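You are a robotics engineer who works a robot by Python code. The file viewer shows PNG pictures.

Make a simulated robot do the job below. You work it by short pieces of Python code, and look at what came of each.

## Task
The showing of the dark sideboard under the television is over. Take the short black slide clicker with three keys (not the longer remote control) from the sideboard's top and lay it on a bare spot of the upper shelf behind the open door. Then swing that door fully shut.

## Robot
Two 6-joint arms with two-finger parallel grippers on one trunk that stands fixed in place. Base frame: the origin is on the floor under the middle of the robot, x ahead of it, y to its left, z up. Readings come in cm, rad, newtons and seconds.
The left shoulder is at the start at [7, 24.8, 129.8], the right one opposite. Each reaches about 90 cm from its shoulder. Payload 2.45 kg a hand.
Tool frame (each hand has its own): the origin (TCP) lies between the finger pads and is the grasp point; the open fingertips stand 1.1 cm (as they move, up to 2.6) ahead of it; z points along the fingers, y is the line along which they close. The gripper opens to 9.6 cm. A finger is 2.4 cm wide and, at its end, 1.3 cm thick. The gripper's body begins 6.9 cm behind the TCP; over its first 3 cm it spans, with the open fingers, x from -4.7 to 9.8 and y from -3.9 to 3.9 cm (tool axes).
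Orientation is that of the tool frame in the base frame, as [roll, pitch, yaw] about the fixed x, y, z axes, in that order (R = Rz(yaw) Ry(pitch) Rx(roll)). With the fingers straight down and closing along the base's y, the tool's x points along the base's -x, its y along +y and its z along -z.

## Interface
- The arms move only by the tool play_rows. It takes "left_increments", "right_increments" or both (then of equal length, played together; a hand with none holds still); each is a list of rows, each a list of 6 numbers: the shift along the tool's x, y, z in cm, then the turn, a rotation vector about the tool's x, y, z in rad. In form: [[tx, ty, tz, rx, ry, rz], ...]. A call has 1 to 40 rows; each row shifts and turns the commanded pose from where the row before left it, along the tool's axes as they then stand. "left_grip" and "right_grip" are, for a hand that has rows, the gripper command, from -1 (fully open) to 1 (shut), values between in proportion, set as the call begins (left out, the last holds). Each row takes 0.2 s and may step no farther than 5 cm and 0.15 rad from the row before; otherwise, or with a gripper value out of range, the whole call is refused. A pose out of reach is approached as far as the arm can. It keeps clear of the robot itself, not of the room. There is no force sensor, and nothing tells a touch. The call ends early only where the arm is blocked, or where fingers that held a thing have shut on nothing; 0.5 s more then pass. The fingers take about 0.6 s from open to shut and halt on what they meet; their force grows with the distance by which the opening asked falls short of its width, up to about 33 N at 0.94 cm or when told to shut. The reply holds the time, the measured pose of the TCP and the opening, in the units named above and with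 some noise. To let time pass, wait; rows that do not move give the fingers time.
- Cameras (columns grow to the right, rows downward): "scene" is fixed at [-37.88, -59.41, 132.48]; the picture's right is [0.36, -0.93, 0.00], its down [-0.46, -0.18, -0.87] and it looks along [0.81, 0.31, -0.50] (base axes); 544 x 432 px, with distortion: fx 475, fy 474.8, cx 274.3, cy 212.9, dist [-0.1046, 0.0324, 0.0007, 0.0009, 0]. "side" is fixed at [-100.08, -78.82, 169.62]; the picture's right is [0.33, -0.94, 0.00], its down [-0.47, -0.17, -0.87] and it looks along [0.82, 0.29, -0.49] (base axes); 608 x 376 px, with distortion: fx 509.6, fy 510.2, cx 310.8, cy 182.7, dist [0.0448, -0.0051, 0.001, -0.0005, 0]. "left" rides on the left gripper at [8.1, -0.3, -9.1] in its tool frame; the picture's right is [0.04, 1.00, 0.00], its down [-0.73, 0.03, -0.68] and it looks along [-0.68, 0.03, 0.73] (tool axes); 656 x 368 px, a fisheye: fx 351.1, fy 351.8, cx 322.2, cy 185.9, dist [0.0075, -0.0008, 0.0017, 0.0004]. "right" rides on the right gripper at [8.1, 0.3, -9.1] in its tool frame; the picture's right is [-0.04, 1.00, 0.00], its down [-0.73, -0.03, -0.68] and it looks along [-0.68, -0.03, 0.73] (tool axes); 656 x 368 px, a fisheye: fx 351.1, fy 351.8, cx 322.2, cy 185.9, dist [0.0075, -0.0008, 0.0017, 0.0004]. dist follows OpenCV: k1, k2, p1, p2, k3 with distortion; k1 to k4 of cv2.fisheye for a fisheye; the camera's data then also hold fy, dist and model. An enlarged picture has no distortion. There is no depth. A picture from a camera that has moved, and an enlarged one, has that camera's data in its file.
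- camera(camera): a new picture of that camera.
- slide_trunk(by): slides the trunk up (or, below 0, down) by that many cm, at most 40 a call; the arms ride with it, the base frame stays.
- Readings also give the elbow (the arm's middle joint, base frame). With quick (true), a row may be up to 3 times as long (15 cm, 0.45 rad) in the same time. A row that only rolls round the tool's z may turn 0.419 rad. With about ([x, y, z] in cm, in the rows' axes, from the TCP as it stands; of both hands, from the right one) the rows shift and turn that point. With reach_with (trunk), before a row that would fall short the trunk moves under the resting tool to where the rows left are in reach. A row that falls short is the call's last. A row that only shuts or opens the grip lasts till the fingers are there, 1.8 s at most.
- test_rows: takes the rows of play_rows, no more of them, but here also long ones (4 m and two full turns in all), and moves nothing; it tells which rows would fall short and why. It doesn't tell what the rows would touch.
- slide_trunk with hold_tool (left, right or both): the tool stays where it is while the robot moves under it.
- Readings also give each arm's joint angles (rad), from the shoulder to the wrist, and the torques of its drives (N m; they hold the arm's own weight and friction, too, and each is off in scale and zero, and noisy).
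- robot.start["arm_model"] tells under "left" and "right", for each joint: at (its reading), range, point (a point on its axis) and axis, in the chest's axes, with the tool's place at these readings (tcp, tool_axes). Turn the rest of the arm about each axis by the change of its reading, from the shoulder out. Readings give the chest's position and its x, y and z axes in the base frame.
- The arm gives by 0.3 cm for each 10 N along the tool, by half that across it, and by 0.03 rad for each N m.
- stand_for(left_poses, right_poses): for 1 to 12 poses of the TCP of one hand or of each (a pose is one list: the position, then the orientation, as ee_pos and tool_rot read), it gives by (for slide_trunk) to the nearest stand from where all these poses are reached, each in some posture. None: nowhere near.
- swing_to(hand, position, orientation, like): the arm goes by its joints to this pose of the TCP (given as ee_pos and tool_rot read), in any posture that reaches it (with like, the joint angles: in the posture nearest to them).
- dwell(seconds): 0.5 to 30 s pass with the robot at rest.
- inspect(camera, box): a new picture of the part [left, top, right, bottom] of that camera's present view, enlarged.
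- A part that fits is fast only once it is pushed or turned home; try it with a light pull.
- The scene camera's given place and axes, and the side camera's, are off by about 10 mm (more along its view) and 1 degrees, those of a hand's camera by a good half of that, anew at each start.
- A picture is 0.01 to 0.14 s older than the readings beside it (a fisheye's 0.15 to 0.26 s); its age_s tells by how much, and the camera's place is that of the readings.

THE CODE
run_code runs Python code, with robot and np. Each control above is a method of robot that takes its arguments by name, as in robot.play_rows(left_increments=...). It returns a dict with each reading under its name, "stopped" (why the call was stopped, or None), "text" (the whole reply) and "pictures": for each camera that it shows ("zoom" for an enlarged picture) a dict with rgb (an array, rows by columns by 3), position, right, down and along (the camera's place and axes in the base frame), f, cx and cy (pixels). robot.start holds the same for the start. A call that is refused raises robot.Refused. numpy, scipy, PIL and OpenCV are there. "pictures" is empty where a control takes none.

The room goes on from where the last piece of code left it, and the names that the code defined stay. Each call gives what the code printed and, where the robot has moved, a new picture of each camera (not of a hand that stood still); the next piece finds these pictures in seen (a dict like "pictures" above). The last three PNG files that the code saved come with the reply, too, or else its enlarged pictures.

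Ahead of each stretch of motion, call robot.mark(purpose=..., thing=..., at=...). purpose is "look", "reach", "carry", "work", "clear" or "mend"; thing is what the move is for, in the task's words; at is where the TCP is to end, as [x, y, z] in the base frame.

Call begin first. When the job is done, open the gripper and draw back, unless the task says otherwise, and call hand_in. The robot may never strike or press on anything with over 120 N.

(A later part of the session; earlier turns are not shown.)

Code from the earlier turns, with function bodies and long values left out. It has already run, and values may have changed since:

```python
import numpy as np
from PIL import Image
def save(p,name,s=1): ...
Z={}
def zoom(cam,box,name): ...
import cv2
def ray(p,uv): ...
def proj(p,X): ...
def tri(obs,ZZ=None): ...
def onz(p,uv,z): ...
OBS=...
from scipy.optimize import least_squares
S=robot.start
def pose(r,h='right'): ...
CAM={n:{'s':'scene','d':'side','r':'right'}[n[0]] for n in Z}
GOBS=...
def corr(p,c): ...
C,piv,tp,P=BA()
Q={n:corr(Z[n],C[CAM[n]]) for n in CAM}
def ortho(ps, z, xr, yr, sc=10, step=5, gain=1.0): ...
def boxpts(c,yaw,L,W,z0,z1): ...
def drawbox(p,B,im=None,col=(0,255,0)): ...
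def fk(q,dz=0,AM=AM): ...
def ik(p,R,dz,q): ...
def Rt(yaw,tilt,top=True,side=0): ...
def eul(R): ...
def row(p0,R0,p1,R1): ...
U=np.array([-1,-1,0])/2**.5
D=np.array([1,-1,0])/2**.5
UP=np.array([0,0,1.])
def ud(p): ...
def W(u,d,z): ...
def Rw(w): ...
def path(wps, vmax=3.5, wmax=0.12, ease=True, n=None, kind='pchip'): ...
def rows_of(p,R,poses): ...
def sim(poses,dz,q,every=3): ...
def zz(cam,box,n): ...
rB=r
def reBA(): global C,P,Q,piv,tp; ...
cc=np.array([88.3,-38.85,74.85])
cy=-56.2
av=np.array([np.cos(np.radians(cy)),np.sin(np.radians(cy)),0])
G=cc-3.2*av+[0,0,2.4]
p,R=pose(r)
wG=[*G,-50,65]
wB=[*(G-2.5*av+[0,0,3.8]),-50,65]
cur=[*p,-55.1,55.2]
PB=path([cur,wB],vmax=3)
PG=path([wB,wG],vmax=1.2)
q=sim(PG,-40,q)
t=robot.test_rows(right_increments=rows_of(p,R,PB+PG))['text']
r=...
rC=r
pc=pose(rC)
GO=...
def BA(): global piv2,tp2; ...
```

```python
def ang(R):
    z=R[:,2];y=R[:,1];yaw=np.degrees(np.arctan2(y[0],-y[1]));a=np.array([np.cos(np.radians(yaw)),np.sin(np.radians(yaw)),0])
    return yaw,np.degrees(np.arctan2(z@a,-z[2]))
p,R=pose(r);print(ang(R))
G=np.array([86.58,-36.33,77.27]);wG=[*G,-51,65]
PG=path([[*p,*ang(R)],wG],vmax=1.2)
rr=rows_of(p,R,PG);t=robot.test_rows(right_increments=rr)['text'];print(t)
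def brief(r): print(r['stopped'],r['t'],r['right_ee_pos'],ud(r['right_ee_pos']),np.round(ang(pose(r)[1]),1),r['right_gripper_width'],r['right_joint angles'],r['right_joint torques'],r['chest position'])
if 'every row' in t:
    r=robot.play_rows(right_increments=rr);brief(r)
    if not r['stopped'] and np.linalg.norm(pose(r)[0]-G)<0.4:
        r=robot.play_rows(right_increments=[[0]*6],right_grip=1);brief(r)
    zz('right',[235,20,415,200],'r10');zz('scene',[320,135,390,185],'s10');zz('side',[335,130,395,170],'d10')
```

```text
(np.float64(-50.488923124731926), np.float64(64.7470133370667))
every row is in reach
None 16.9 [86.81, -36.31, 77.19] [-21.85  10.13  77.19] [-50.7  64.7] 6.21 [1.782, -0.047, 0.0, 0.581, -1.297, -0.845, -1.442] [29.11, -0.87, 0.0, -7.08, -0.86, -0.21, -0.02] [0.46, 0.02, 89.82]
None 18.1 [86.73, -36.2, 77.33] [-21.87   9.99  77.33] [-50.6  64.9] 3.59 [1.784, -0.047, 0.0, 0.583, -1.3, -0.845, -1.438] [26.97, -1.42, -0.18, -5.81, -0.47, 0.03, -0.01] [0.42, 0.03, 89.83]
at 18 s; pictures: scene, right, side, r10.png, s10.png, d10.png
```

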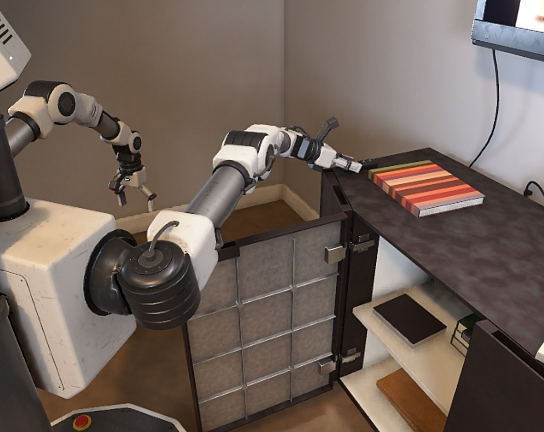

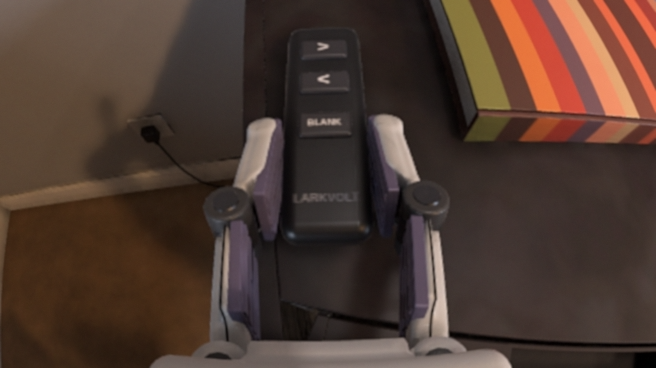

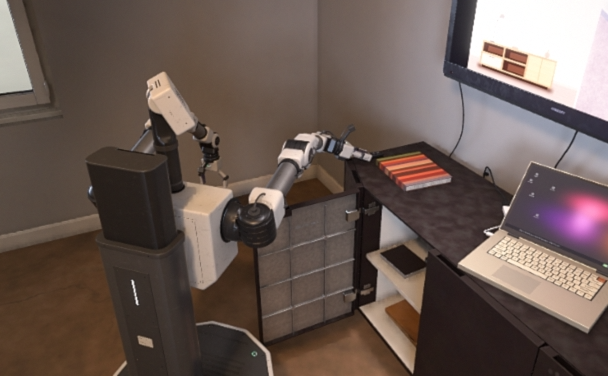

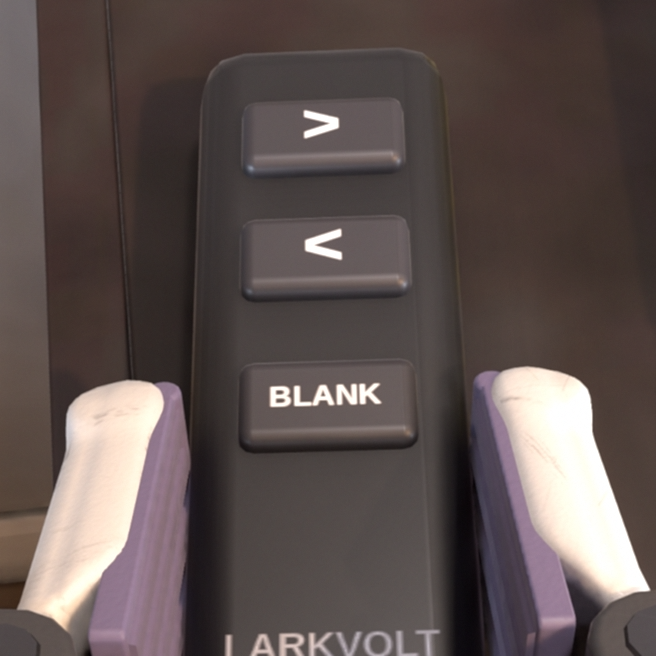

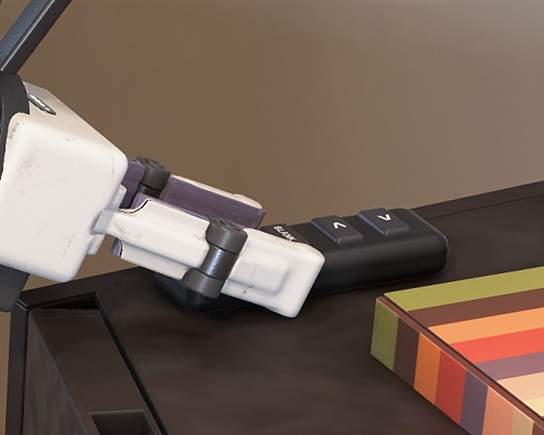

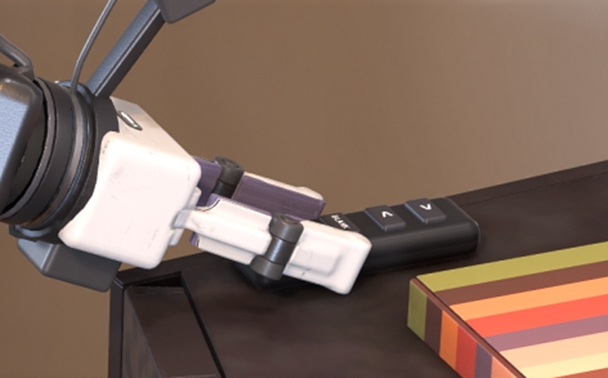

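```python
rG=r;pG,RG_=pose(r)
KT={}
for k,o in dict(kblank=dict(r10=(325,395),s10=(285,234),d10=(342,221)),kmid=dict(r10=(324,244),s10=(339,225),d10=(387,214)),kend=dict(r10=(321,124),s10=(385,217),d10=(426,207))).items():
    X,e=tri(o,Q);KT[k]=RG_.T@(X-pG);print(k,X,e,KT[k])
print(onz(Q['r10'],(332,645),76.7))
for dz in (-40,-30,-25):
    print('dz',dz)
    z0=77.3+dz+40
    wps=[[*pG[:2],z0,-50.6,64.9]]+([[*W(-20,8,83),-52,64]] if dz==-40 else [])+[[*W(3,-1,max(z0-3,84)),-68,55],[*W(22,-10,81.5),-80,48],[*W(27,-13.5,70),-80,52],[*W(28,-9,55),-76,62],[*W(28.3,1.5,50),-72,64]]
    PC=path(wps);sim(PC,dz,np.array(r['right_joint angles']),every=4)
```

```text
kblank [ 88.72 -38.28  76.99] [0.0, 0.03, 0.08] [ 0.91 -0.22  2.74]
kmid [ 90.12 -40.03  77.02] [0.0, 0.03, 0.05] [ 1.88 -0.18  4.76]
kend [ 91.36 -41.54  77.06] [0.01, 0.03, 0.06] [ 2.75 -0.18  6.52]
[ 86.73 -35.85  76.7 ]
dz -40
0 ud [-21.6   9.7  78.5] [ 1.8  -0.05  0.58 -1.28 -0.85 -1.47] 0.0 el [ -1. -29.  95.] wr [-24.  -9.  87.]
4 ud [-13.4   4.6  83.7] [ 2.18 -0.03  1.21 -1.38 -0.85 -1.18] 0.0 el [  3. -32. 109.] wr [-17. -13.  94.]
8 ud [-0.2  0.3 84. ] [ 2.43  0.11  1.67 -1.51 -0.89 -0.95] 0.0 el [ 10. -32. 116.] wr [ -6. -16.  95.]
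12 ud [12.5 -5.2 83.5] [ 2.65  0.36  2.02 -1.64 -1.05 -0.79] 0.0 el [ 22. -31. 119.] wr [  4. -19.  96.]
16 ud [ 23.8 -11.3  79.6] [ 2.85  0.85  2.35 -1.91 -1.46 -0.68] 0.0 el [ 39. -27. 113.] wr [ 15. -24.  93.]
20 ud [ 27.2 -13.1  66.7] [ 2.39  0.95  2.41 -2.32 -1.57 -0.3 ] 0.0 el [ 36. -21. 104.] wr [ 18. -27.  79.]
24 ud [28.1 -8.1 54.1] [ 1.81  0.68  2.07 -2.49 -1.42  0.07] 0.0 el [ 23. -17.  94.] wr [ 19. -24.  64.]
28 ud [28.3  1.5 50. ] [ 1.69  0.68  1.7  -2.54 -1.19 -0.05] 0.0 el [ 22. -17.  90.] wr [ 20. -15.  59.]
dz -30
0 ud [-20.8   9.5  87.2] [ 1.81 -0.04  0.65 -1.32 -0.84 -1.4 ] 0.0 el [ -1. -29. 106.] wr [-23.  -9.  96.]
4 ud [-9.2  4.5 85.9] [ 2.11  0.02  1.34 -1.54 -0.84 -0.94] 0.0 el [  3. -30. 116.] wr [-14. -13.  96.]
8 ud [ 3.3 -1.1 84.3] [ 2.29  0.16  1.79 -1.72 -0.9  -0.63] 0.0 el [ 10. -29. 122.] wr [ -3. -17.  96.]
12 ud [15.8 -6.7 83. ] [ 2.45  0.47  2.12 -1.89 -1.08 -0.47] 0.0 el [ 22. -26. 124.] wr [  7. -20.  96.]
16 ud [ 25.3 -12.5  76.5] [ 2.4   0.87  2.37 -2.23 -1.42 -0.3 ] 0.0 el [ 33. -21. 116.] wr [ 16. -25.  90.]
20 ud [ 27.4 -12.3  63.2] [ 1.82  0.63  2.15 -2.41 -1.36  0.16] 0.0 el [ 21. -17. 104.] wr [ 18. -27.  75.]
24 ud [28.2 -5.2 52.1] [ 1.44  0.5   1.66 -2.43 -1.21  0.2 ] 0.0 el [ 16. -19.  92.] wr [ 19. -21.  61.]
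27 ud [28.3  1.5 50. ] [ 1.36  0.52  1.38 -2.44 -1.04  0.09] 0.0 el [ 18. -19.  90.] wr [ 20. -15.  59.]
dz -25
0 ud [-20.8   9.5  92.3] [ 1.81 -0.04  0.65 -1.32 -0.84 -1.4 ] 0.0 el [ -1. -29. 111.] wr [-23.  -9. 101.]
4 ud [-9.4  4.6 91.4] [ 2.11  0.02  1.33 -1.53 -0.84 -0.96] 0.0 el [  3. -30. 122.] wr [-14. -13. 102.]
8 ud [ 2.7 -0.9 89.4] [ 2.28  0.16  1.77 -1.71 -0.89 -0.65] 0.0 el [  9. -29. 127.] wr [ -4. -16. 101.]
12 ud [14.6 -6.2 86. ] [ 2.37  0.42  2.08 -1.9  -1.04 -0.42] 0.0 el [ 19. -25. 127.] wr [  6. -20.  99.]
16 ud [ 24.1 -11.5  78.6] [ 2.28  0.76  2.29 -2.23 -1.3  -0.21] 0.0 el [ 29. -20. 120.] wr [ 15. -24.  92.]
20 ud [ 27.3 -12.9  66. ] [ 1.77  0.59  2.12 -2.41 -1.3   0.21] 0.0 el [ 19. -17. 108.] wr [ 18. -27.  78.]
24 ud [28.1 -7.9 53.9] [ 1.34  0.43  1.62 -2.37 -1.19  0.28] 0.0 el [ 14. -20.  94.] wr [ 19. -24.  63.]
28 ud [28.3  1.5 50. ] [ 1.19  0.46  1.18 -2.35 -0.96  0.09] 0.0 el [ 17. -21.  90.] wr [ 20. -15.  59.]
at 18 s; pictures: none, as the robot has not moved
```

```python
for n,uv in dict(shelfR=(203,79),stackFL=(305,323),stackFR=(179,231),wallback=(128,237)).items(): print(n,ud(onz(Q['r2'],uv,43.7)))
print('stackFL',ud(onz(Q['s2'],(306,217),43.7)))
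BOX={'top':(-27,120,-1.9,40,73,74.85),'book':(-16,9,10,36,74,77.3),'nb':(41.4,120,-4.3,0,13,74.8),'wall':(39.2,41.5,-1.9,40,13,74),'door':(-2,0.5,-47,-4,13,74.8),
'shelf':(-1,39.4,0.2,35,42,43.7),'catch':(36,39.4,-2,4,62,72),'dbook':(2,18.9,4.6,17.7,43.7,44.9),'stack':(22,37,15.3,30,43.7,50),'laptop':(53,90,-3,30,74,100),'lwall':(-3,-0.5,-1.9,40,13,74)}
def bd(X,b):
    lo=np.array(b[0::2]);hi=np.array(b[1::2]);return np.linalg.norm(np.maximum(0,np.maximum(lo-X,X-hi)),axis=-1)
def grid(x,y,z,n=(3,3,3)): return np.stack(np.meshgrid(np.linspace(*x,n[0]),np.linspace(*y,n[1]),np.linspace(*z,n[2])),-1).reshape(-1,3)
a2=np.array([np.cos(np.radians(-50.6)),np.sin(np.radians(-50.6)),0]);b2=np.cross(UP,a2)
g=grid((-2.0,8.8),(-1.9,1.9),(-2.5,-0.3),(8,3,2));CL=(g@np.stack([a2,b2,UP]))@RG_
HAND=np.r_[grid((-2.8,2.8),(-3.9,3.9),(-13,-6.9),(4,4,4)),grid((-4.8,-2.8),(-3,3),(-14,-9.3)),grid((3,10),(-2,2),(-14,-7),(5,3,4))]
def FING(w): 
    dzf=np.interp(w,[0,3.6,6.2,9.6],[2.6,2.5,2.1,1.1]);return np.r_[grid((-1.2,1.2),(-w/2-1.3,w/2+1.3),(dzf-4,dzf),(2,2,4)),grid((-1.4,1.4),(-w/2-2.2,w/2+2.2),(dzf-5.6,dzf-3.8),(2,2,2))]
def clear(poses,dz,q,parts,skip=()):
    best={};Qs=[]
    for i,(p,R) in enumerate(poses):
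        q,e=ik(p,R,dz,q);J=fk(q,dz)[2];Qs.append(np.r_[q,e])
        sets={k:(ud(p+v@R.T),0) for k,v in parts.items()}
        sets['wrist']=(ud(np.linspace(J[5],p-13*R[:,2],5)),4.5);sets['fore']=(ud(np.linspace(J[3],J[5],12)),5.5);sets['upper']=(ud(np.linspace(J[1],J[3],12)),7)
        for k,(X,rad) in sets.items():
            for b,bb in BOX.items():
                if b in skip: continue
                d=bd(X,bb).min()-rad
                if d<best.get((k,b),(6,))[0]: best[k,b]=(round(float(d),1),i)
    print(best);Qs=np.array(Qs);print(Qs.min(0),Qs.max(0),np.abs(np.diff(Qs,axis=0)).max(0));return q
wps=[[*pG,-50.6,64.9],[*W(-20,8.5,82.5),-52,64.5],[*W(3,-1.5,84.5),-68,55],[*W(21,-11,81.5),-82,47],[*W(26.5,-14,70),-82,50],[*W(28,-9.5,55.5),-77,62],[*W(28,-0.5,50),-72,65]]
PC=path(wps);print(len(PC))
clear(PC[2:],-40,np.array(r['right_joint angles']),dict(cl=CL,hand=HAND,fing=FING(3.6)))
rrC=rows_of(pG,RG_,PC);print(robot.test_rows(right_increments=rrC)['text'])
```

```text
shelfR [39.78  0.52 43.7 ]
stackFL [21.59 16.1  43.7 ]
stackFR [36.22 15.49 43.7 ]
wallback [39.9  19.74 43.7 ]
stackFL [22.26 15.28 43.7 ]
29
{('cl', 'top'): (2.4, 13), ('cl', 'book'): (2.9, 0), ('fing', 'top'): (5.8, 0), ('fing', 'book'): (3.4, 0), ('cl', 'catch'): (5.1, 20), ('cl', 'wall'): (4.9, 23), ('cl', 'shelf'): (3.8, 26), ('fing', 'shelf'): (4.2, 26)}
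[ 1.68 -0.05  0.    0.86 -2.54 -1.55 -1.36  0.  ] [ 2.82  0.96  0.    2.45 -1.32 -0.85  0.08  0.  ] [0.17 0.13 0.   0.19 0.11 0.11 0.13 0.  ]
every row is in reach
at 18 s; pictures: scene, side
```

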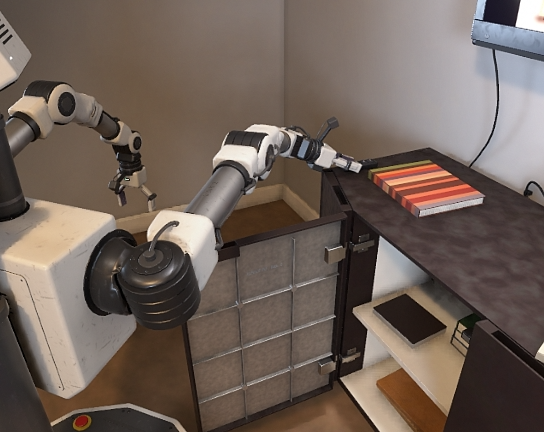

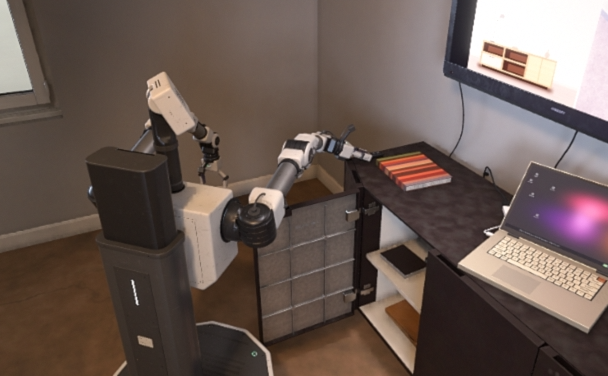

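```python
wps=[[*pG,-50.6,64.9],[*W(-20.5,8.5,83),-52,64.5],[*W(2,-3,85),-68,55],[*W(17.5,-12.5,82),-82,47],[*W(23.5,-14.5,70),-82,50],[*W(25.5,-9.5,55.5),-77,62],[*W(26.8,1,49.8),-72,65]]
PC=path(wps,vmax=3.2);print(len(PC))
clear(PC[2:],-40,np.array(r['right_joint angles']),dict(cl=CL,hand=HAND,fing=FING(3.6)))
rrC=rows_of(pG,RG_,PC);t=robot.test_rows(right_increments=rrC)['text'];print(t)
mind=min(bd(ud(p+np.r_[CL,HAND]@R.T),BOX[b]).min() for p,R in PC[4:] for b in BOX);print(mind)
if 'every row' in t and mind>3:
    robot.mark(purpose='carry',thing='short black slide clicker',at=[float(v) for v in W(27.7,4.8,46.2)])
    r=robot.play_rows(right_increments=rrC);brief(r)
    zz('right',[235,20,415,200],'r11');zz('scene',[340,270,500,400],'s11');zz('side',[350,230,450,310],'d11')
```

```text
31
{('cl', 'top'): (3.7, 13), ('cl', 'book'): (3.5, 0), ('fing', 'book'): (3.8, 0), ('cl', 'shelf'): (3.6, 28), ('fing', 'shelf'): (4.0, 28), ('cl', 'stack'): (5.6, 28)}
[ 1.67 -0.06  0.    0.77 -2.5  -1.4  -1.42  0.  ] [ 2.76  0.69  0.    2.43 -1.28 -0.86  0.11  0.  ] [0.14 0.09 0.   0.2  0.11 0.07 0.12 0.  ]
every row is in reach
3.591453051092709
None 25.6 [46.08, -64.41, 49.42] [26.82  1.2  49.42] [-71.8  65.1] 3.59 [1.663, 0.627, 0.0, 1.688, -2.503, -1.204, -0.016] [18.98, -1.22, 0.05, -1.42, -0.14, -1.21, 0.01] [0.35, -0.08, 89.84]
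at 26 s; pictures: scene, right, side, r11.png, s11.png, d11.png
```

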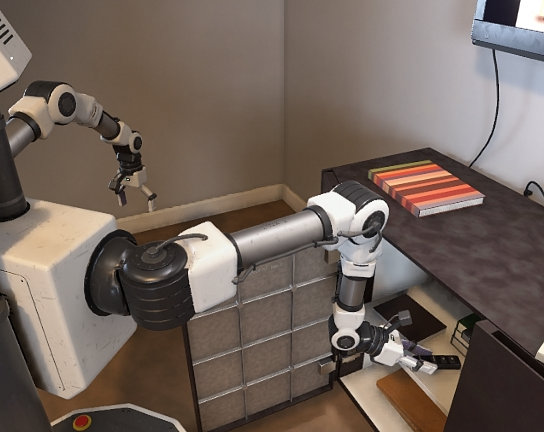

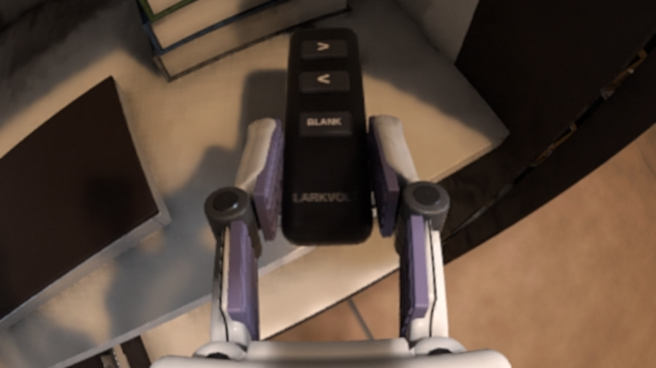

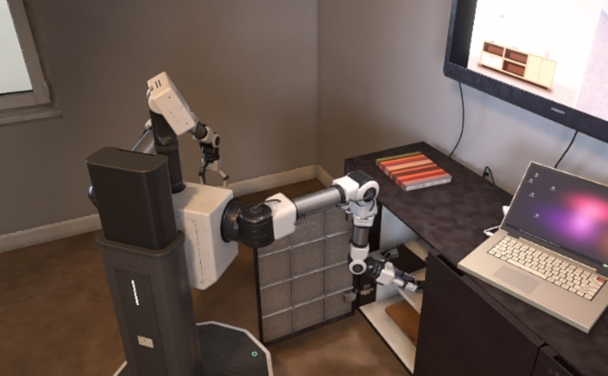

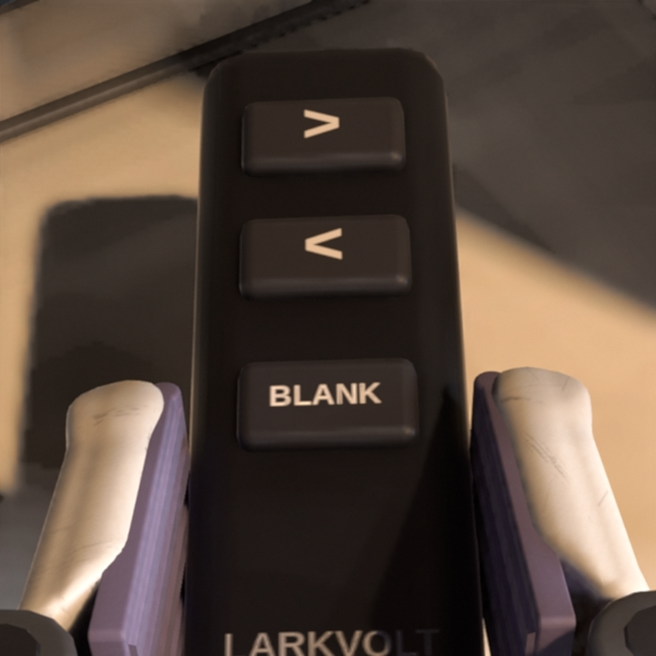

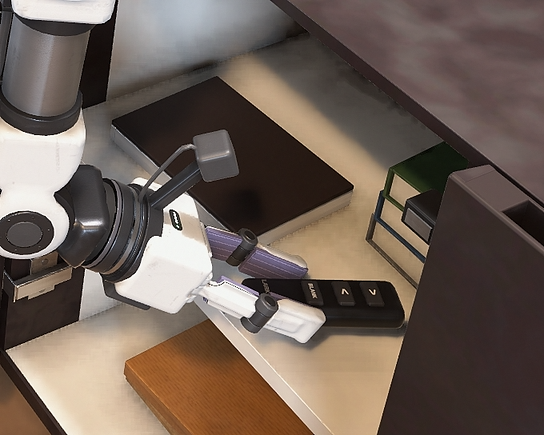

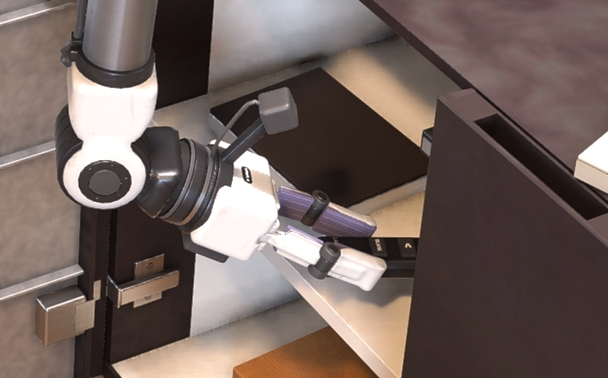

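```python
rD=r;Z['rd']=seen['right'];CAM['rd']='right';Q['rd']=corr(Z['rd'],C['right'])
zz('right',[60,50,260,250],'r12');zz('right',[400,40,580,220],'r13')
for n in ['r12','r13']: Image.fromarray((255*(np.asarray(Z[n]['rgb'])/255.)**0.6).astype(np.uint8)).save(n+'.png')
p,R=pose(r)
for k,o in dict(kblank=dict(s11=(312,291),d11=(378,245)),kmid=dict(s11=(345,291),d11=(408,245)),kend=dict(s11=(373,292))).items():
    for n,uv in o.items(): print(k,n,uv,proj(Q[n],p+R@KT[k]))
```

```text
kblank s11 (312, 291) [[314.84 291.51]]
kblank d11 (378, 245) [[380.18 245.74]]
kmid s11 (345, 291) [[346.88 292.09]]
kmid d11 (408, 245) [[409.82 245.92]]
kend s11 (373, 292) [[374.77 292.1 ]]
at 26 s; pictures: r12.png, r13.png
```

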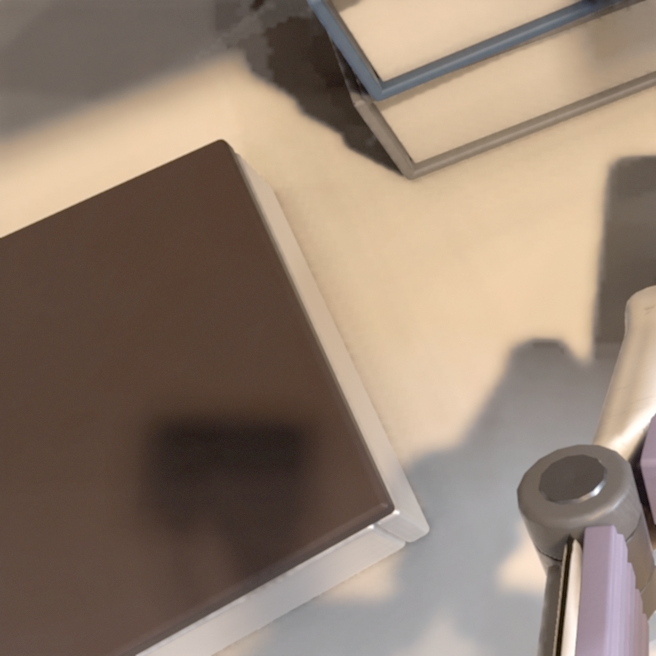

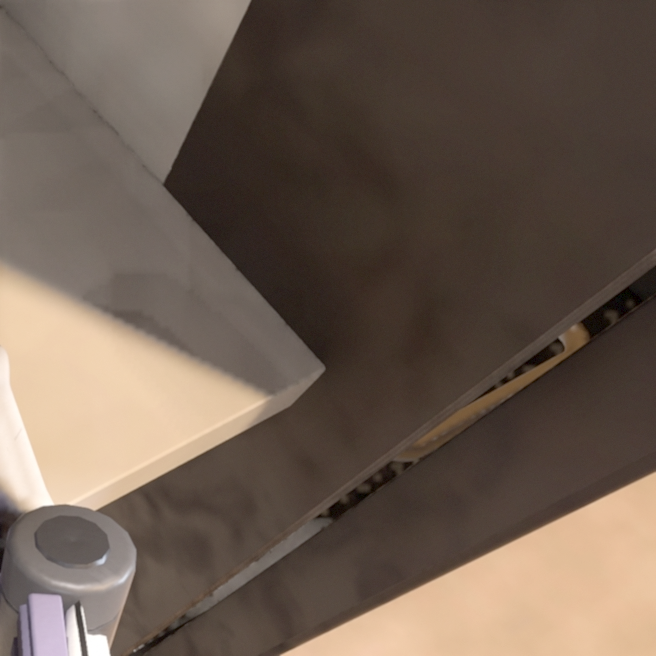

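```python
OBS['dbBR'].update(r12=(225,139),s11=(355,186));OBS['dbFR'].update(r12=(390,508))
OBS['stackFL']=dict(r12=(411,179),s11=(366,239),s2=(306,216))
OBS['shelfR']=dict(r13=(325,368),r2=(203,79),r6=(595,198))
OBS['dbFRb']=dict(r12=(429,533),s2=(219,229))
OBS['dbBRb']=dict(r12=(268,184),s11=(351,203),s2=(294,189))
for k in ['dbBR','dbFR','stackFL','shelfR','dbFRb','dbBRb']:
    X,e=tri(OBS[k],Q);print(k,ud(X),e)
C,piv,tp,P=BA();Q={n:corr(Z[n],C[CAM[n]]) for n in CAM}
for k in ['dbBR','dbFR','stackFL','shelfR','shelfL','dbFRb','dbBRb','bookB','doorFI','doorFO','doorHI','doorHO','nbA','nbB']: print(k,ud(P[k]))
im=ortho([Q['rd']],43.7,(30,68),(-90,-52),20,step=2,gain=1.6)
pt=W(27.7,4.8,46.2);X=pt+CL@Rt(-72,65).T
for x in X: cv2.circle(im,(int((-52-x[1])*20),int((68-x[0])*20)),2,(0,255,0),-1)
Image.fromarray(im).save('o1.png')
```

```text
dbBR [18.02 17.69 44.92] [0.04, 0.08, 0.03, 0.1]
dbFR [18.78  5.99 44.62] [0.1, 0.18, 0.03, 0.02]
stackFL [21.64 15.98 43.06] [0.01, 0.09, 0.06]
shelfR [40.    0.98 43.  ] [0.09, 0.14, 0.02]
dbFRb [18.74  6.02 42.7 ] [0.04, 0.16]
dbBRb [18.07 17.62 43.24] [0.0, 0.06, 0.06]
cost 45.4050752555882 355 4.4876673686762345
dbBR [18.01 17.69 44.92]
dbFR [18.85  5.81 44.9 ]
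stackFL [21.63 15.95 43.07]
shelfR [40.03  1.01 43.01]
shelfL [-0.4   0.35 43.75]
dbFRb [18.72  5.99 42.69]
dbBRb [18.04 17.63 43.22]
bookB [-15.38  12.42  74.85]
doorFI [  0.51 -46.52  74.85]
doorFO [ -1.75 -46.84  74.86]
doorHI [ 0.34 -4.59 74.84]
doorHO [-1.92 -4.11 74.81]
nbA [41.39 -4.28 74.78]
nbB [41.73 -1.82 74.8 ]
at 26 s; pictures: o1.png
```

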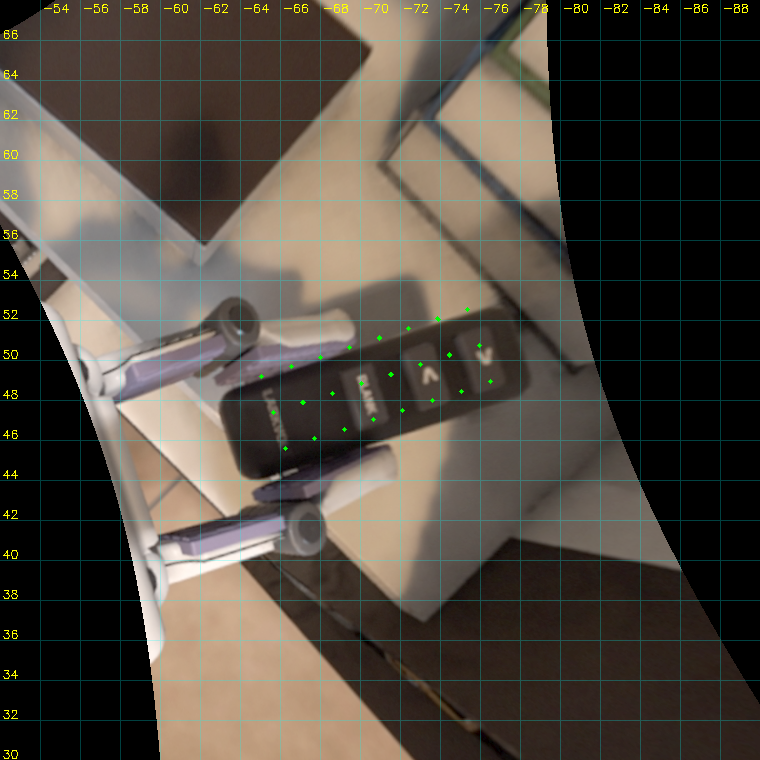

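```python
BOX['shelf']=(-1,40,0.8,35,41.2,43.05)
p,R=pose(r)
PD=path([[*p,*ang(R)],[*W(27.6,4.8,47.2),-72,64.6],[*W(27.7,5.2,45.5),-72,64.5]],vmax=0.9)
rr=rows_of(p,R,PD);print(len(rr))
r=robot.play_rows(right_increments=rr);brief(r)
zz('right',[235,20,415,200],'r14');zz('scene',[400,330,490,400],'s14');zz('side',[380,260,440,300],'d14')
```

```text
9
None 27.7 [48.12, -67.71, 45.52] [27.71  4.97 45.52] [-72.1  64.5] 3.59 [1.529, 0.602, 0.0, 1.449, -2.466, -1.045, -0.038] [19.66, 0.26, -0.03, -1.53, -0.19, -1.21, 0.03] [0.36, -0.09, 89.84]
at 28 s; pictures: scene, right, side, r14.png, s14.png, d14.png
```

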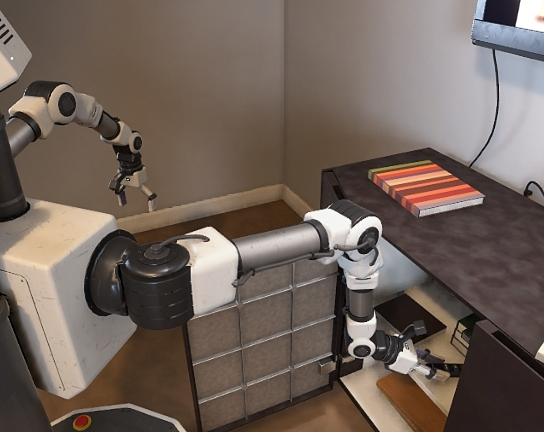

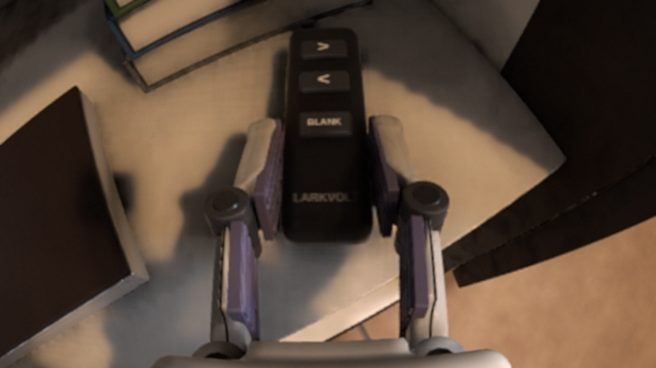

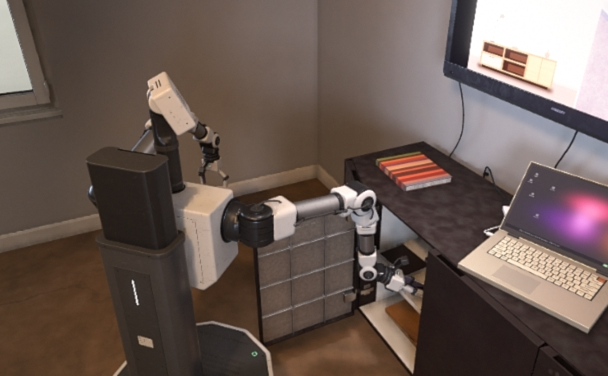

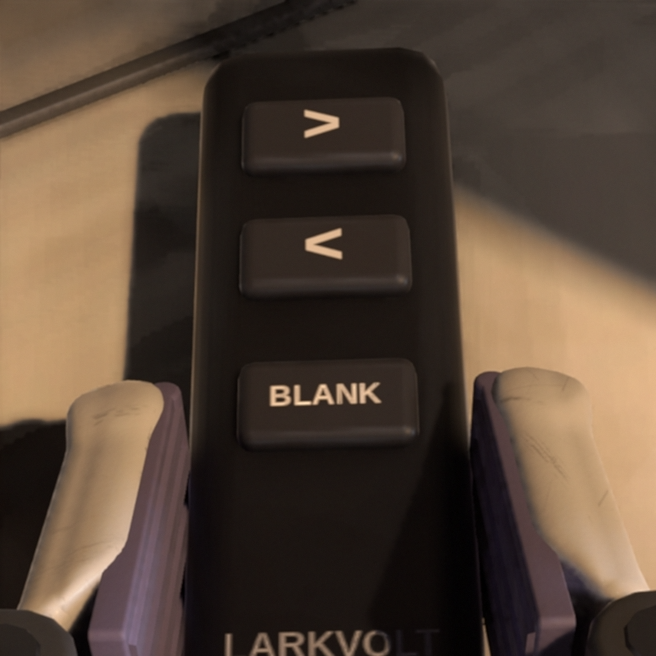

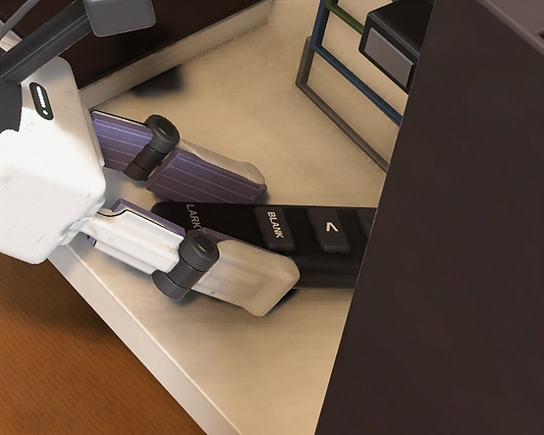

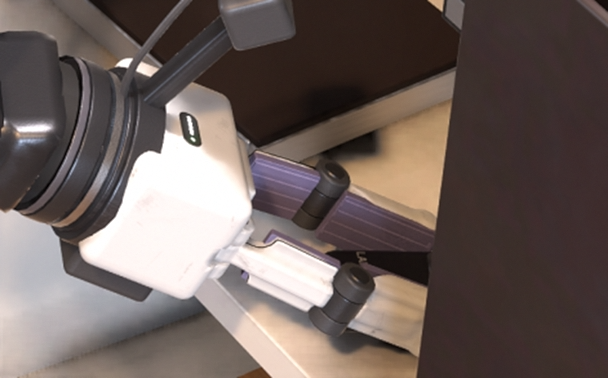

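```python
Z['re']=seen['right'];CAM['re']='right';Q['re']=corr(Z['re'],C['right'])
for k,o in dict(stackFL=dict(re=(146,93),s14=(297,84)),shelfR=dict(re=(566,160),r2=(203,79),r13=(325,368)),dbBRb=dict(re=(92,102),s11=(351,203))).items():
    X,e=tri(o,Q);print(k,ud(X),e)
p,R=pose(r)
for k,o in dict(kblank=dict(r14=(325,395),s14=(275,225)),kmid=dict(r14=(324,244),s14=(331,227))).items():
    X,e=tri(o,Q);print(k,ud(X),e,ud(p+R@KT[k]))
print(ud(p+CL@R.T).min(0),ud(p+CL@R.T).max(0))
```

```text
stackFL [21.8  15.74 43.31] [0.02, 0.06]
shelfR [40.04  1.03 43.  ] [0.07, 0.17, 0.02]
dbBRb [18.2  17.52 43.29] [0.02, 0.08]
kblank [28.86  7.46 45.62] [0.02, 0.07] [28.82  7.62 45.16]
kmid [29.9   9.43 45.6 ] [0.01, 0.05] [29.88  9.6  45.16]
[25.11  2.3  42.94] [33.42 13.67 45.25]
at 28 s; pictures: none, as the robot has not moved
```

```python
HU,HD=-1.6,-4.1
def doorpose(th,gap=0,rad=31,z=71.5,tilt=20):
    t=np.radians(th);e=np.array([np.cos(t),-np.sin(t)]);n=np.array([-np.sin(t),-np.cos(t)])
    fw=2.6*np.sin(np.radians(tilt))+1.2*np.cos(np.radians(tilt))
    x=np.array([HU,HD])+rad*e+(0.15+fw+gap)*n
    return [*W(x[0],x[1],z),-45-th,tilt]
p,R=pose(r);qn=np.array(r['right_joint angles'])
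wR=[*W(21,-9,52.5),-78,52]
PR=path([[*p,*ang(R)],[*W(25.2,0,49),-72,63],wR],vmax=2.5)
q=clear(PR[1:],-40,qn,dict(hand=HAND,fing=FING(5.6)))
for s in (10,20,30): clear([(PR[-1][0]+[0,0,s],PR[-1][1])]*2,-40+s,q,dict(hand=HAND,fing=FING(5.6)))
wU=list(wR);wU[2]+=30
PO=path([wU,[*W(2,-29,82),-120,26],doorpose(90,3,z=78.5),doorpose(90,2.0)],vmax=3)
q=clear(PO,-10,q,dict(hand=HAND,fing=FING(0)));print(len(PO))
PS=path([doorpose(90,2.0)]+[doorpose(t) for t in np.linspace(88,0,23)],vmax=2)
q=clear(PS,-10,q,dict(hand=HAND,fing=FING(0)),skip=('door',));print(len(PS))
print(robot.test_rows(right_increments=rows_of(p,R,PR))['text'])
```

```text
{('hand', 'shelf'): (5.1, 0), ('fing', 'shelf'): (1.9, 0), ('fing', 'dbook'): (3.1, 0)}
[ 1.58  0.47  0.    1.54 -2.47 -1.2  -0.03  0.  ] [ 1.85  0.59  0.    2.   -2.26 -1.1   0.07  0.  ] [0.05 0.03 0.   0.1  0.06 0.05 0.02 0.  ]
{('hand', 'top'): (5.5, 1)}
[ 1.85  0.47  0.    2.   -2.26 -1.12  0.07  0.  ] [ 1.85  0.47  0.    2.   -2.26 -1.12  0.07  0.  ] [0. 0. 0. 0. 0. 0. 0. 0.]
{('fing', 'top'): (2.9, 0)}
[ 1.85  0.47  0.    2.   -2.26 -1.12  0.07  0.  ] [ 1.85  0.47  0.    2.   -2.26 -1.12  0.07  0.  ] [0. 0. 0. 0. 0. 0. 0. 0.]
{}
[ 1.85  0.47  0.    2.   -2.26 -1.12  0.07  0.  ] [ 1.85  0.47  0.    2.   -2.26 -1.12  0.07  0.  ] [0. 0. 0. 0. 0. 0. 0. 0.]
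{('fing', 'door'): (1.7, 17), ('hand', 'door'): (5.2, 17)}
[ 1.71 -0.4   0.    1.6  -2.21 -1.09 -0.44  0.  ] [ 1.98  0.43  0.    2.01 -0.01 -0.42  0.13  0.39] [0.07 0.09 0.   0.06 0.23 0.1  0.1  0.39]
18
{('fing', 'top'): (3.4, 27), ('hand', 'top'): (5.4, 27), ('fing', 'catch'): (5.6, 27)}
[ 1.65 -0.36  0.    1.63 -2.82 -0.77 -0.57  0.  ] [ 1.81  1.01  0.    2.16 -0.25 -0.21  1.12  0.  ] [0.02 0.09 0.   0.07 0.39 0.07 0.31 0.  ]
28
every row is in reach
at 28 s; pictures: scene, side
```

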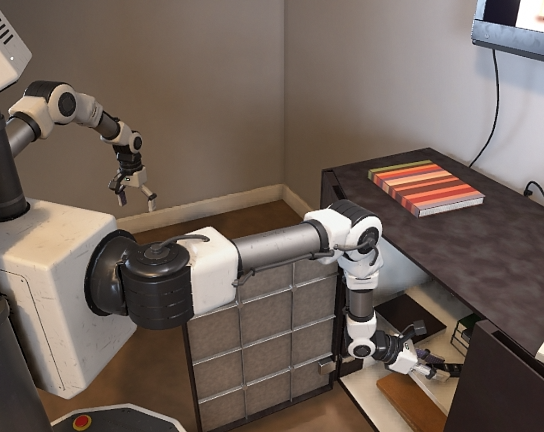

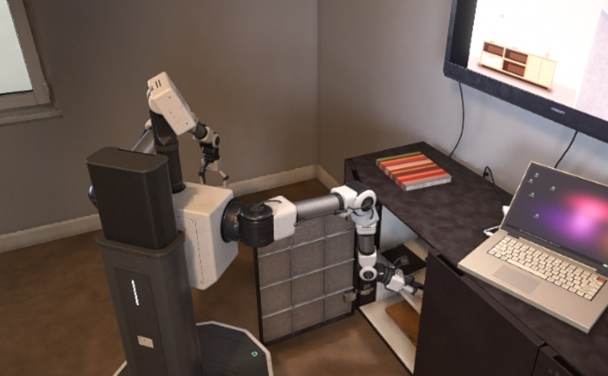

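```python
wR=[*W(20.5,-10.5,53),-79,50]
PR=path([[*p,*ang(R)],[*W(25.2,0,49),-72,63],wR],vmax=2.5)
robot.mark(purpose='clear',thing='short black slide clicker',at=[float(v) for v in wR[:3]])
r=robot.play_rows(right_increments=[[0]*6],right_grip=-0.2);brief(r)
r=robot.play_rows(right_increments=rows_of(p,R,PR));brief(r)
zz('right',[150,0,400,140],'r15');zz('scene',[400,310,490,400],'s15');zz('side',[395,245,445,305],'d15')
```

```text
None 28.3 [48.14, -67.66, 45.48] [27.66  4.95 45.48] [-72.1  64.5] 5.81 [1.529, 0.6, 0.0, 1.447, -2.464, -1.044, -0.038] [18.41, -0.56, -0.26, -1.97, -0.11, -1.1, 0.01] [0.35, -0.08, 89.84]
None 30.8 [42.32, -51.77, 53.11] [ 20.54 -10.4   53.11] [-79.1  50.1] 5.81 [1.885, 0.454, 0.0, 2.056, -2.241, -1.105, 0.101] [19.17, -3.09, -0.15, 0.3, 0.06, -0.88, -0.03] [0.35, -0.04, 89.84]
at 31 s; pictures: scene, right, side, r15.png, s15.png, d15.png
```

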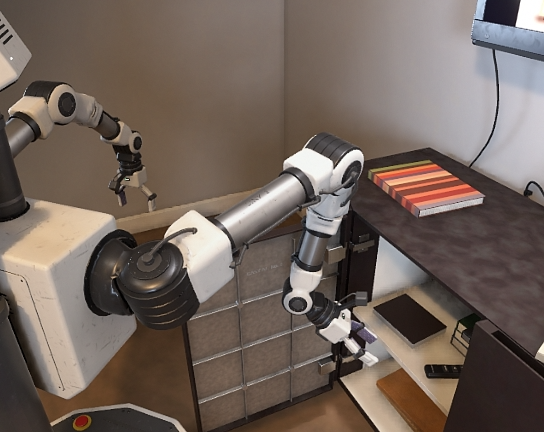

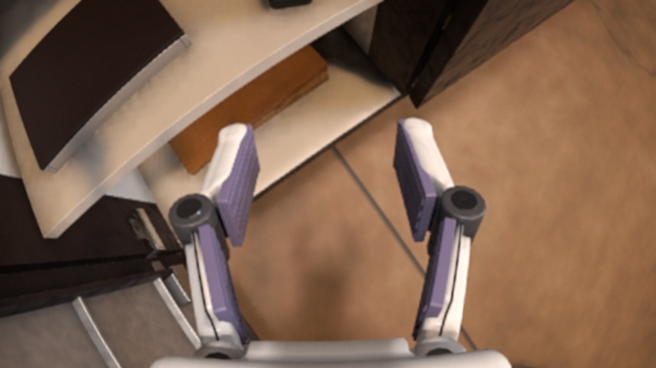

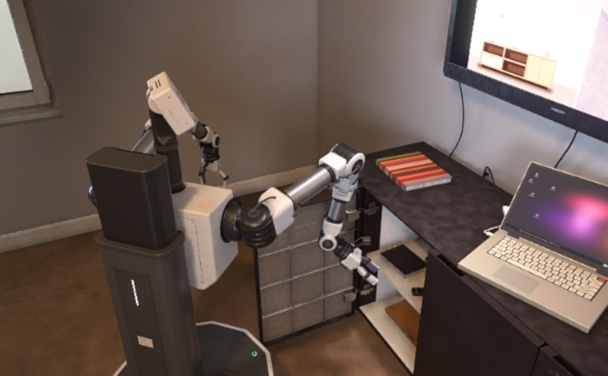

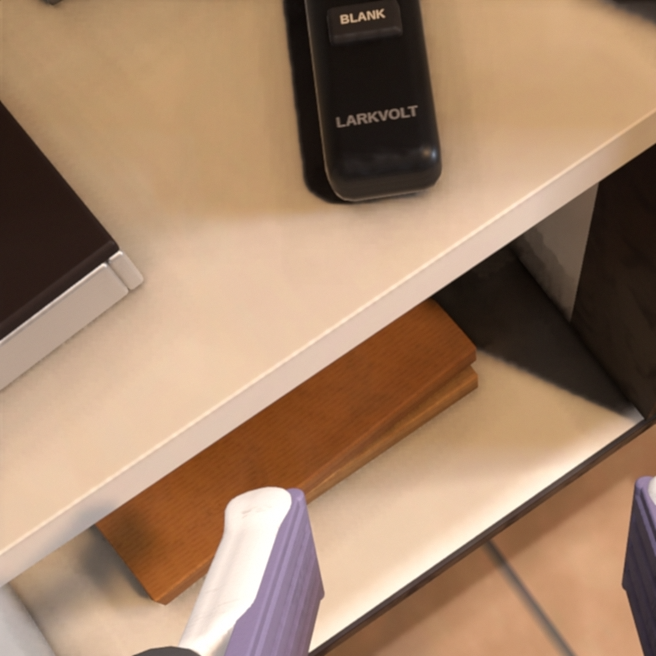

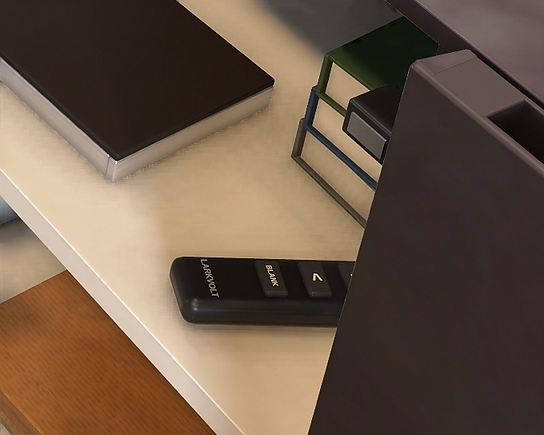

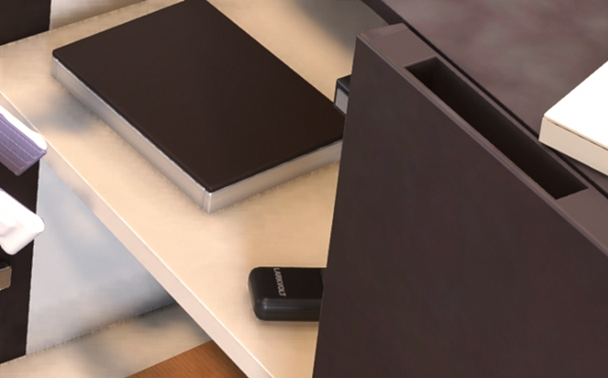

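```python
F0=FING(0)
def doorpose(th,gap=0,rad=28,z=71.5,tilt=20,y0=-125,y1=-62):
    t=np.radians(th);e=np.cos(t)*U-np.sin(t)*D;n=-np.sin(t)*U-np.cos(t)*D
    yaw=y1+(y0-y1)*th/90
    fw=(-(F0@Rt(yaw,tilt).T)@n).max()
    return [*(W(HU,HD,z)+rad*e+(0.15+fw+gap)*n),yaw,tilt]
p,R=pose(r);qn=np.array(r['right_joint angles'])
for up,rad,tilt in [(0,26,20),(15,28,22),(20,28,22),(28,28,22),(20,28,28)]:
    print('---',up,rad,tilt)
    kw=dict(rad=rad,tilt=tilt)
    wU=[*(p+[0,0,up]),*ang(R)]
    PO=path([wU,[*W(7,-26,81),-112,30],doorpose(90,2.2,z=79.5,**kw),doorpose(90,2.0,**kw)],vmax=3)
    q=clear(PO,-40+up,qn,dict(hand=HAND,fing=F0))
    PS=path([doorpose(90,2.0,**kw)]+[doorpose(t,**kw) for t in np.linspace(88,0,23)],vmax=2)
    q=clear(PS,-40+up,q,dict(hand=HAND,fing=F0),skip=('door',))
```

```text
--- 0 26 20
{('fore', 'door'): (3.4, 4), ('wrist', 'door'): (4.4, 4), ('hand', 'door'): (5.0, 6), ('fing', 'door'): (1.7, 21)}
[ 1.91 -0.38  0.    1.86 -2.21 -1.09 -0.89  0.  ] [ 2.73  0.45  0.    2.26  0.09 -0.8   0.08  0.  ] [0.09 0.08 0.   0.07 0.2  0.07 0.11 0.  ]
{('hand', 'top'): (5.2, 23), ('fing', 'top'): (3.2, 23)}
[ 2.47 -0.38  0.    1.91 -1.78 -1.4  -1.5   0.  ] [ 2.97  1.32  0.    2.43  0.08 -0.46 -0.36  0.93] [0.06 0.14 0.   0.07 0.23 0.11 0.13 0.44]
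--- 15 28 22
{('fing', 'door'): (1.7, 17), ('hand', 'door'): (5.3, 17)}
[ 1.91 -0.4   0.    1.81 -2.19 -1.08 -0.77  0.  ] [ 2.36  0.44  0.    2.19  0.07 -0.55  0.09  1.04] [0.07 0.09 0.   0.08 0.25 0.08 0.13 0.89]
{('fing', 'top'): (3.3, 25), ('hand', 'top'): (5.4, 25)}
[ 2.1  -0.4   0.    1.84 -2.2  -1.07 -1.26  0.  ] [ 2.52  1.35  0.    2.38 -0.03 -0.23  0.57  0.37] [0.05 0.12 0.   0.07 0.39 0.09 0.31 0.23]
--- 20 28 22
{('fing', 'door'): (1.7, 17), ('hand', 'door'): (5.3, 17)}
[ 1.9  -0.4   0.    1.75 -2.18 -1.07 -0.69  0.  ] [ 2.22  0.43  0.    2.14  0.03 -0.48  0.1   0.72] [0.07 0.08 0.   0.08 0.24 0.09 0.14 0.72]
{('fing', 'top'): (3.3, 25), ('hand', 'top'): (5.4, 25)}
[ 1.96 -0.39  0.    1.77 -2.35 -0.85 -0.96  0.  ] [ 2.21  1.13  0.    2.3  -0.15 -0.23  0.73  0.  ] [0.03 0.11 0.   0.07 0.37 0.07 0.29 0.  ]
--- 28 28 22
{('fing', 'door'): (1.7, 16), ('hand', 'door'): (5.3, 16)}
[ 1.75 -0.39  0.    1.59 -2.18 -1.06 -0.48  0.  ] [ 2.    0.42  0.    2.05 -0.15 -0.42  0.17  0.  ] [0.08 0.09 0.   0.07 0.24 0.1  0.14 0.  ]
{('fing', 'top'): (3.3, 25), ('hand', 'top'): (5.4, 25)}
[ 1.73 -0.34  0.    1.61 -2.57 -0.71 -0.43  0.  ] [ 1.84  0.89  0.    2.12 -0.37 -0.27  0.85  0.  ] [0.02 0.08 0.   0.07 0.29 0.06 0.22 0.  ]
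--- 20 28 28
{('fing', 'door'): (1.7, 17), ('hand', 'door'): (5.9, 17)}
[ 1.9  -0.4   0.    1.66 -2.18 -1.07 -0.61  0.  ] [ 2.21  0.43  0.    2.15 -0.06 -0.5   0.09  1.3 ] [0.07 0.1  0.   0.1  0.25 0.09 0.13 0.83]
{('fing', 'top'): (3.6, 25)}
[ 1.93 -0.4   0.    1.68 -2.45 -0.94 -0.74  0.  ] [ 2.16  1.1   0.    2.3  -0.21 -0.33  0.65  0.29] [0.03 0.11 0.   0.07 0.29 0.08 0.21 0.19]
at 31 s; pictures: none, as the robot has not moved
```

```python
kw=dict(rad=28,tilt=22,y0=-114,y1=-64)
wD0=doorpose(90,1.8,**kw)
robot.mark(purpose='reach',thing='open door of the sideboard',at=[float(v) for v in wD0[:3]])
r=robot.slide_trunk(by=28);brief(r)
p,R=pose(r);qn=np.array(r['right_joint angles'])
PO=path([[*p,*ang(R)],[*W(5,-24.5,81.5),-103,31],doorpose(90,2.0,z=79.8,**kw),wD0],vmax=3)
q=clear(PO,-12,qn,dict(hand=HAND,fing=F0))
PS=path([wD0]+[doorpose(t,**kw) for t in np.linspace(88,0,23)],vmax=2)
clear(PS,-12,q,dict(hand=HAND,fing=F0),skip=('door',))
rr=rows_of(p,R,PO);t=robot.test_rows(right_increments=rows_of(p,R,PO+PS[1::2]))['text'];print(t)
if 'every row' in t and not r['stopped']:
    r=robot.play_rows(right_increments=rr,right_grip=1);brief(r)
```

```text
None 34.8 [42.34, -51.8, 80.91] [ 20.55 -10.37  80.91] [-79.1  50.1] 5.81 [1.885, 0.457, 0.0, 2.058, -2.243, -1.107, 0.101] [18.82, -2.98, -0.17, 0.86, 0.01, -1.0, -0.06] [0.6, -0.07, 117.77]
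{('fing', 'door'): (1.5, 16), ('hand', 'door'): (4.9, 16)}
[ 1.75 -0.4   0.    1.63 -2.18 -1.06 -0.6   0.  ] [ 2.01  0.42  0.    2.05 -0.21 -0.42  0.15  0.77] [0.08 0.09 0.   0.06 0.22 0.09 0.13 0.77]
{('fing', 'top'): (3.2, 24), ('hand', 'top'): (5.4, 24)}
[ 1.72 -0.37  0.    1.65 -2.57 -0.72 -0.42  0.  ] [ 1.84  0.88  0.    2.14 -0.53 -0.27  0.86  0.  ] [0.02 0.09 0.   0.07 0.29 0.06 0.23 0.  ]
right hand would fall short: row 12, 13 (row 12: the arm would meet the robot's body; short by 0.6 cm and 0.017 rad; another posture of the arm reaches the last pose; with reach_with the robot looks for a place from which the rows are in reach)
at 35 s; pictures: scene, right, left, side
```

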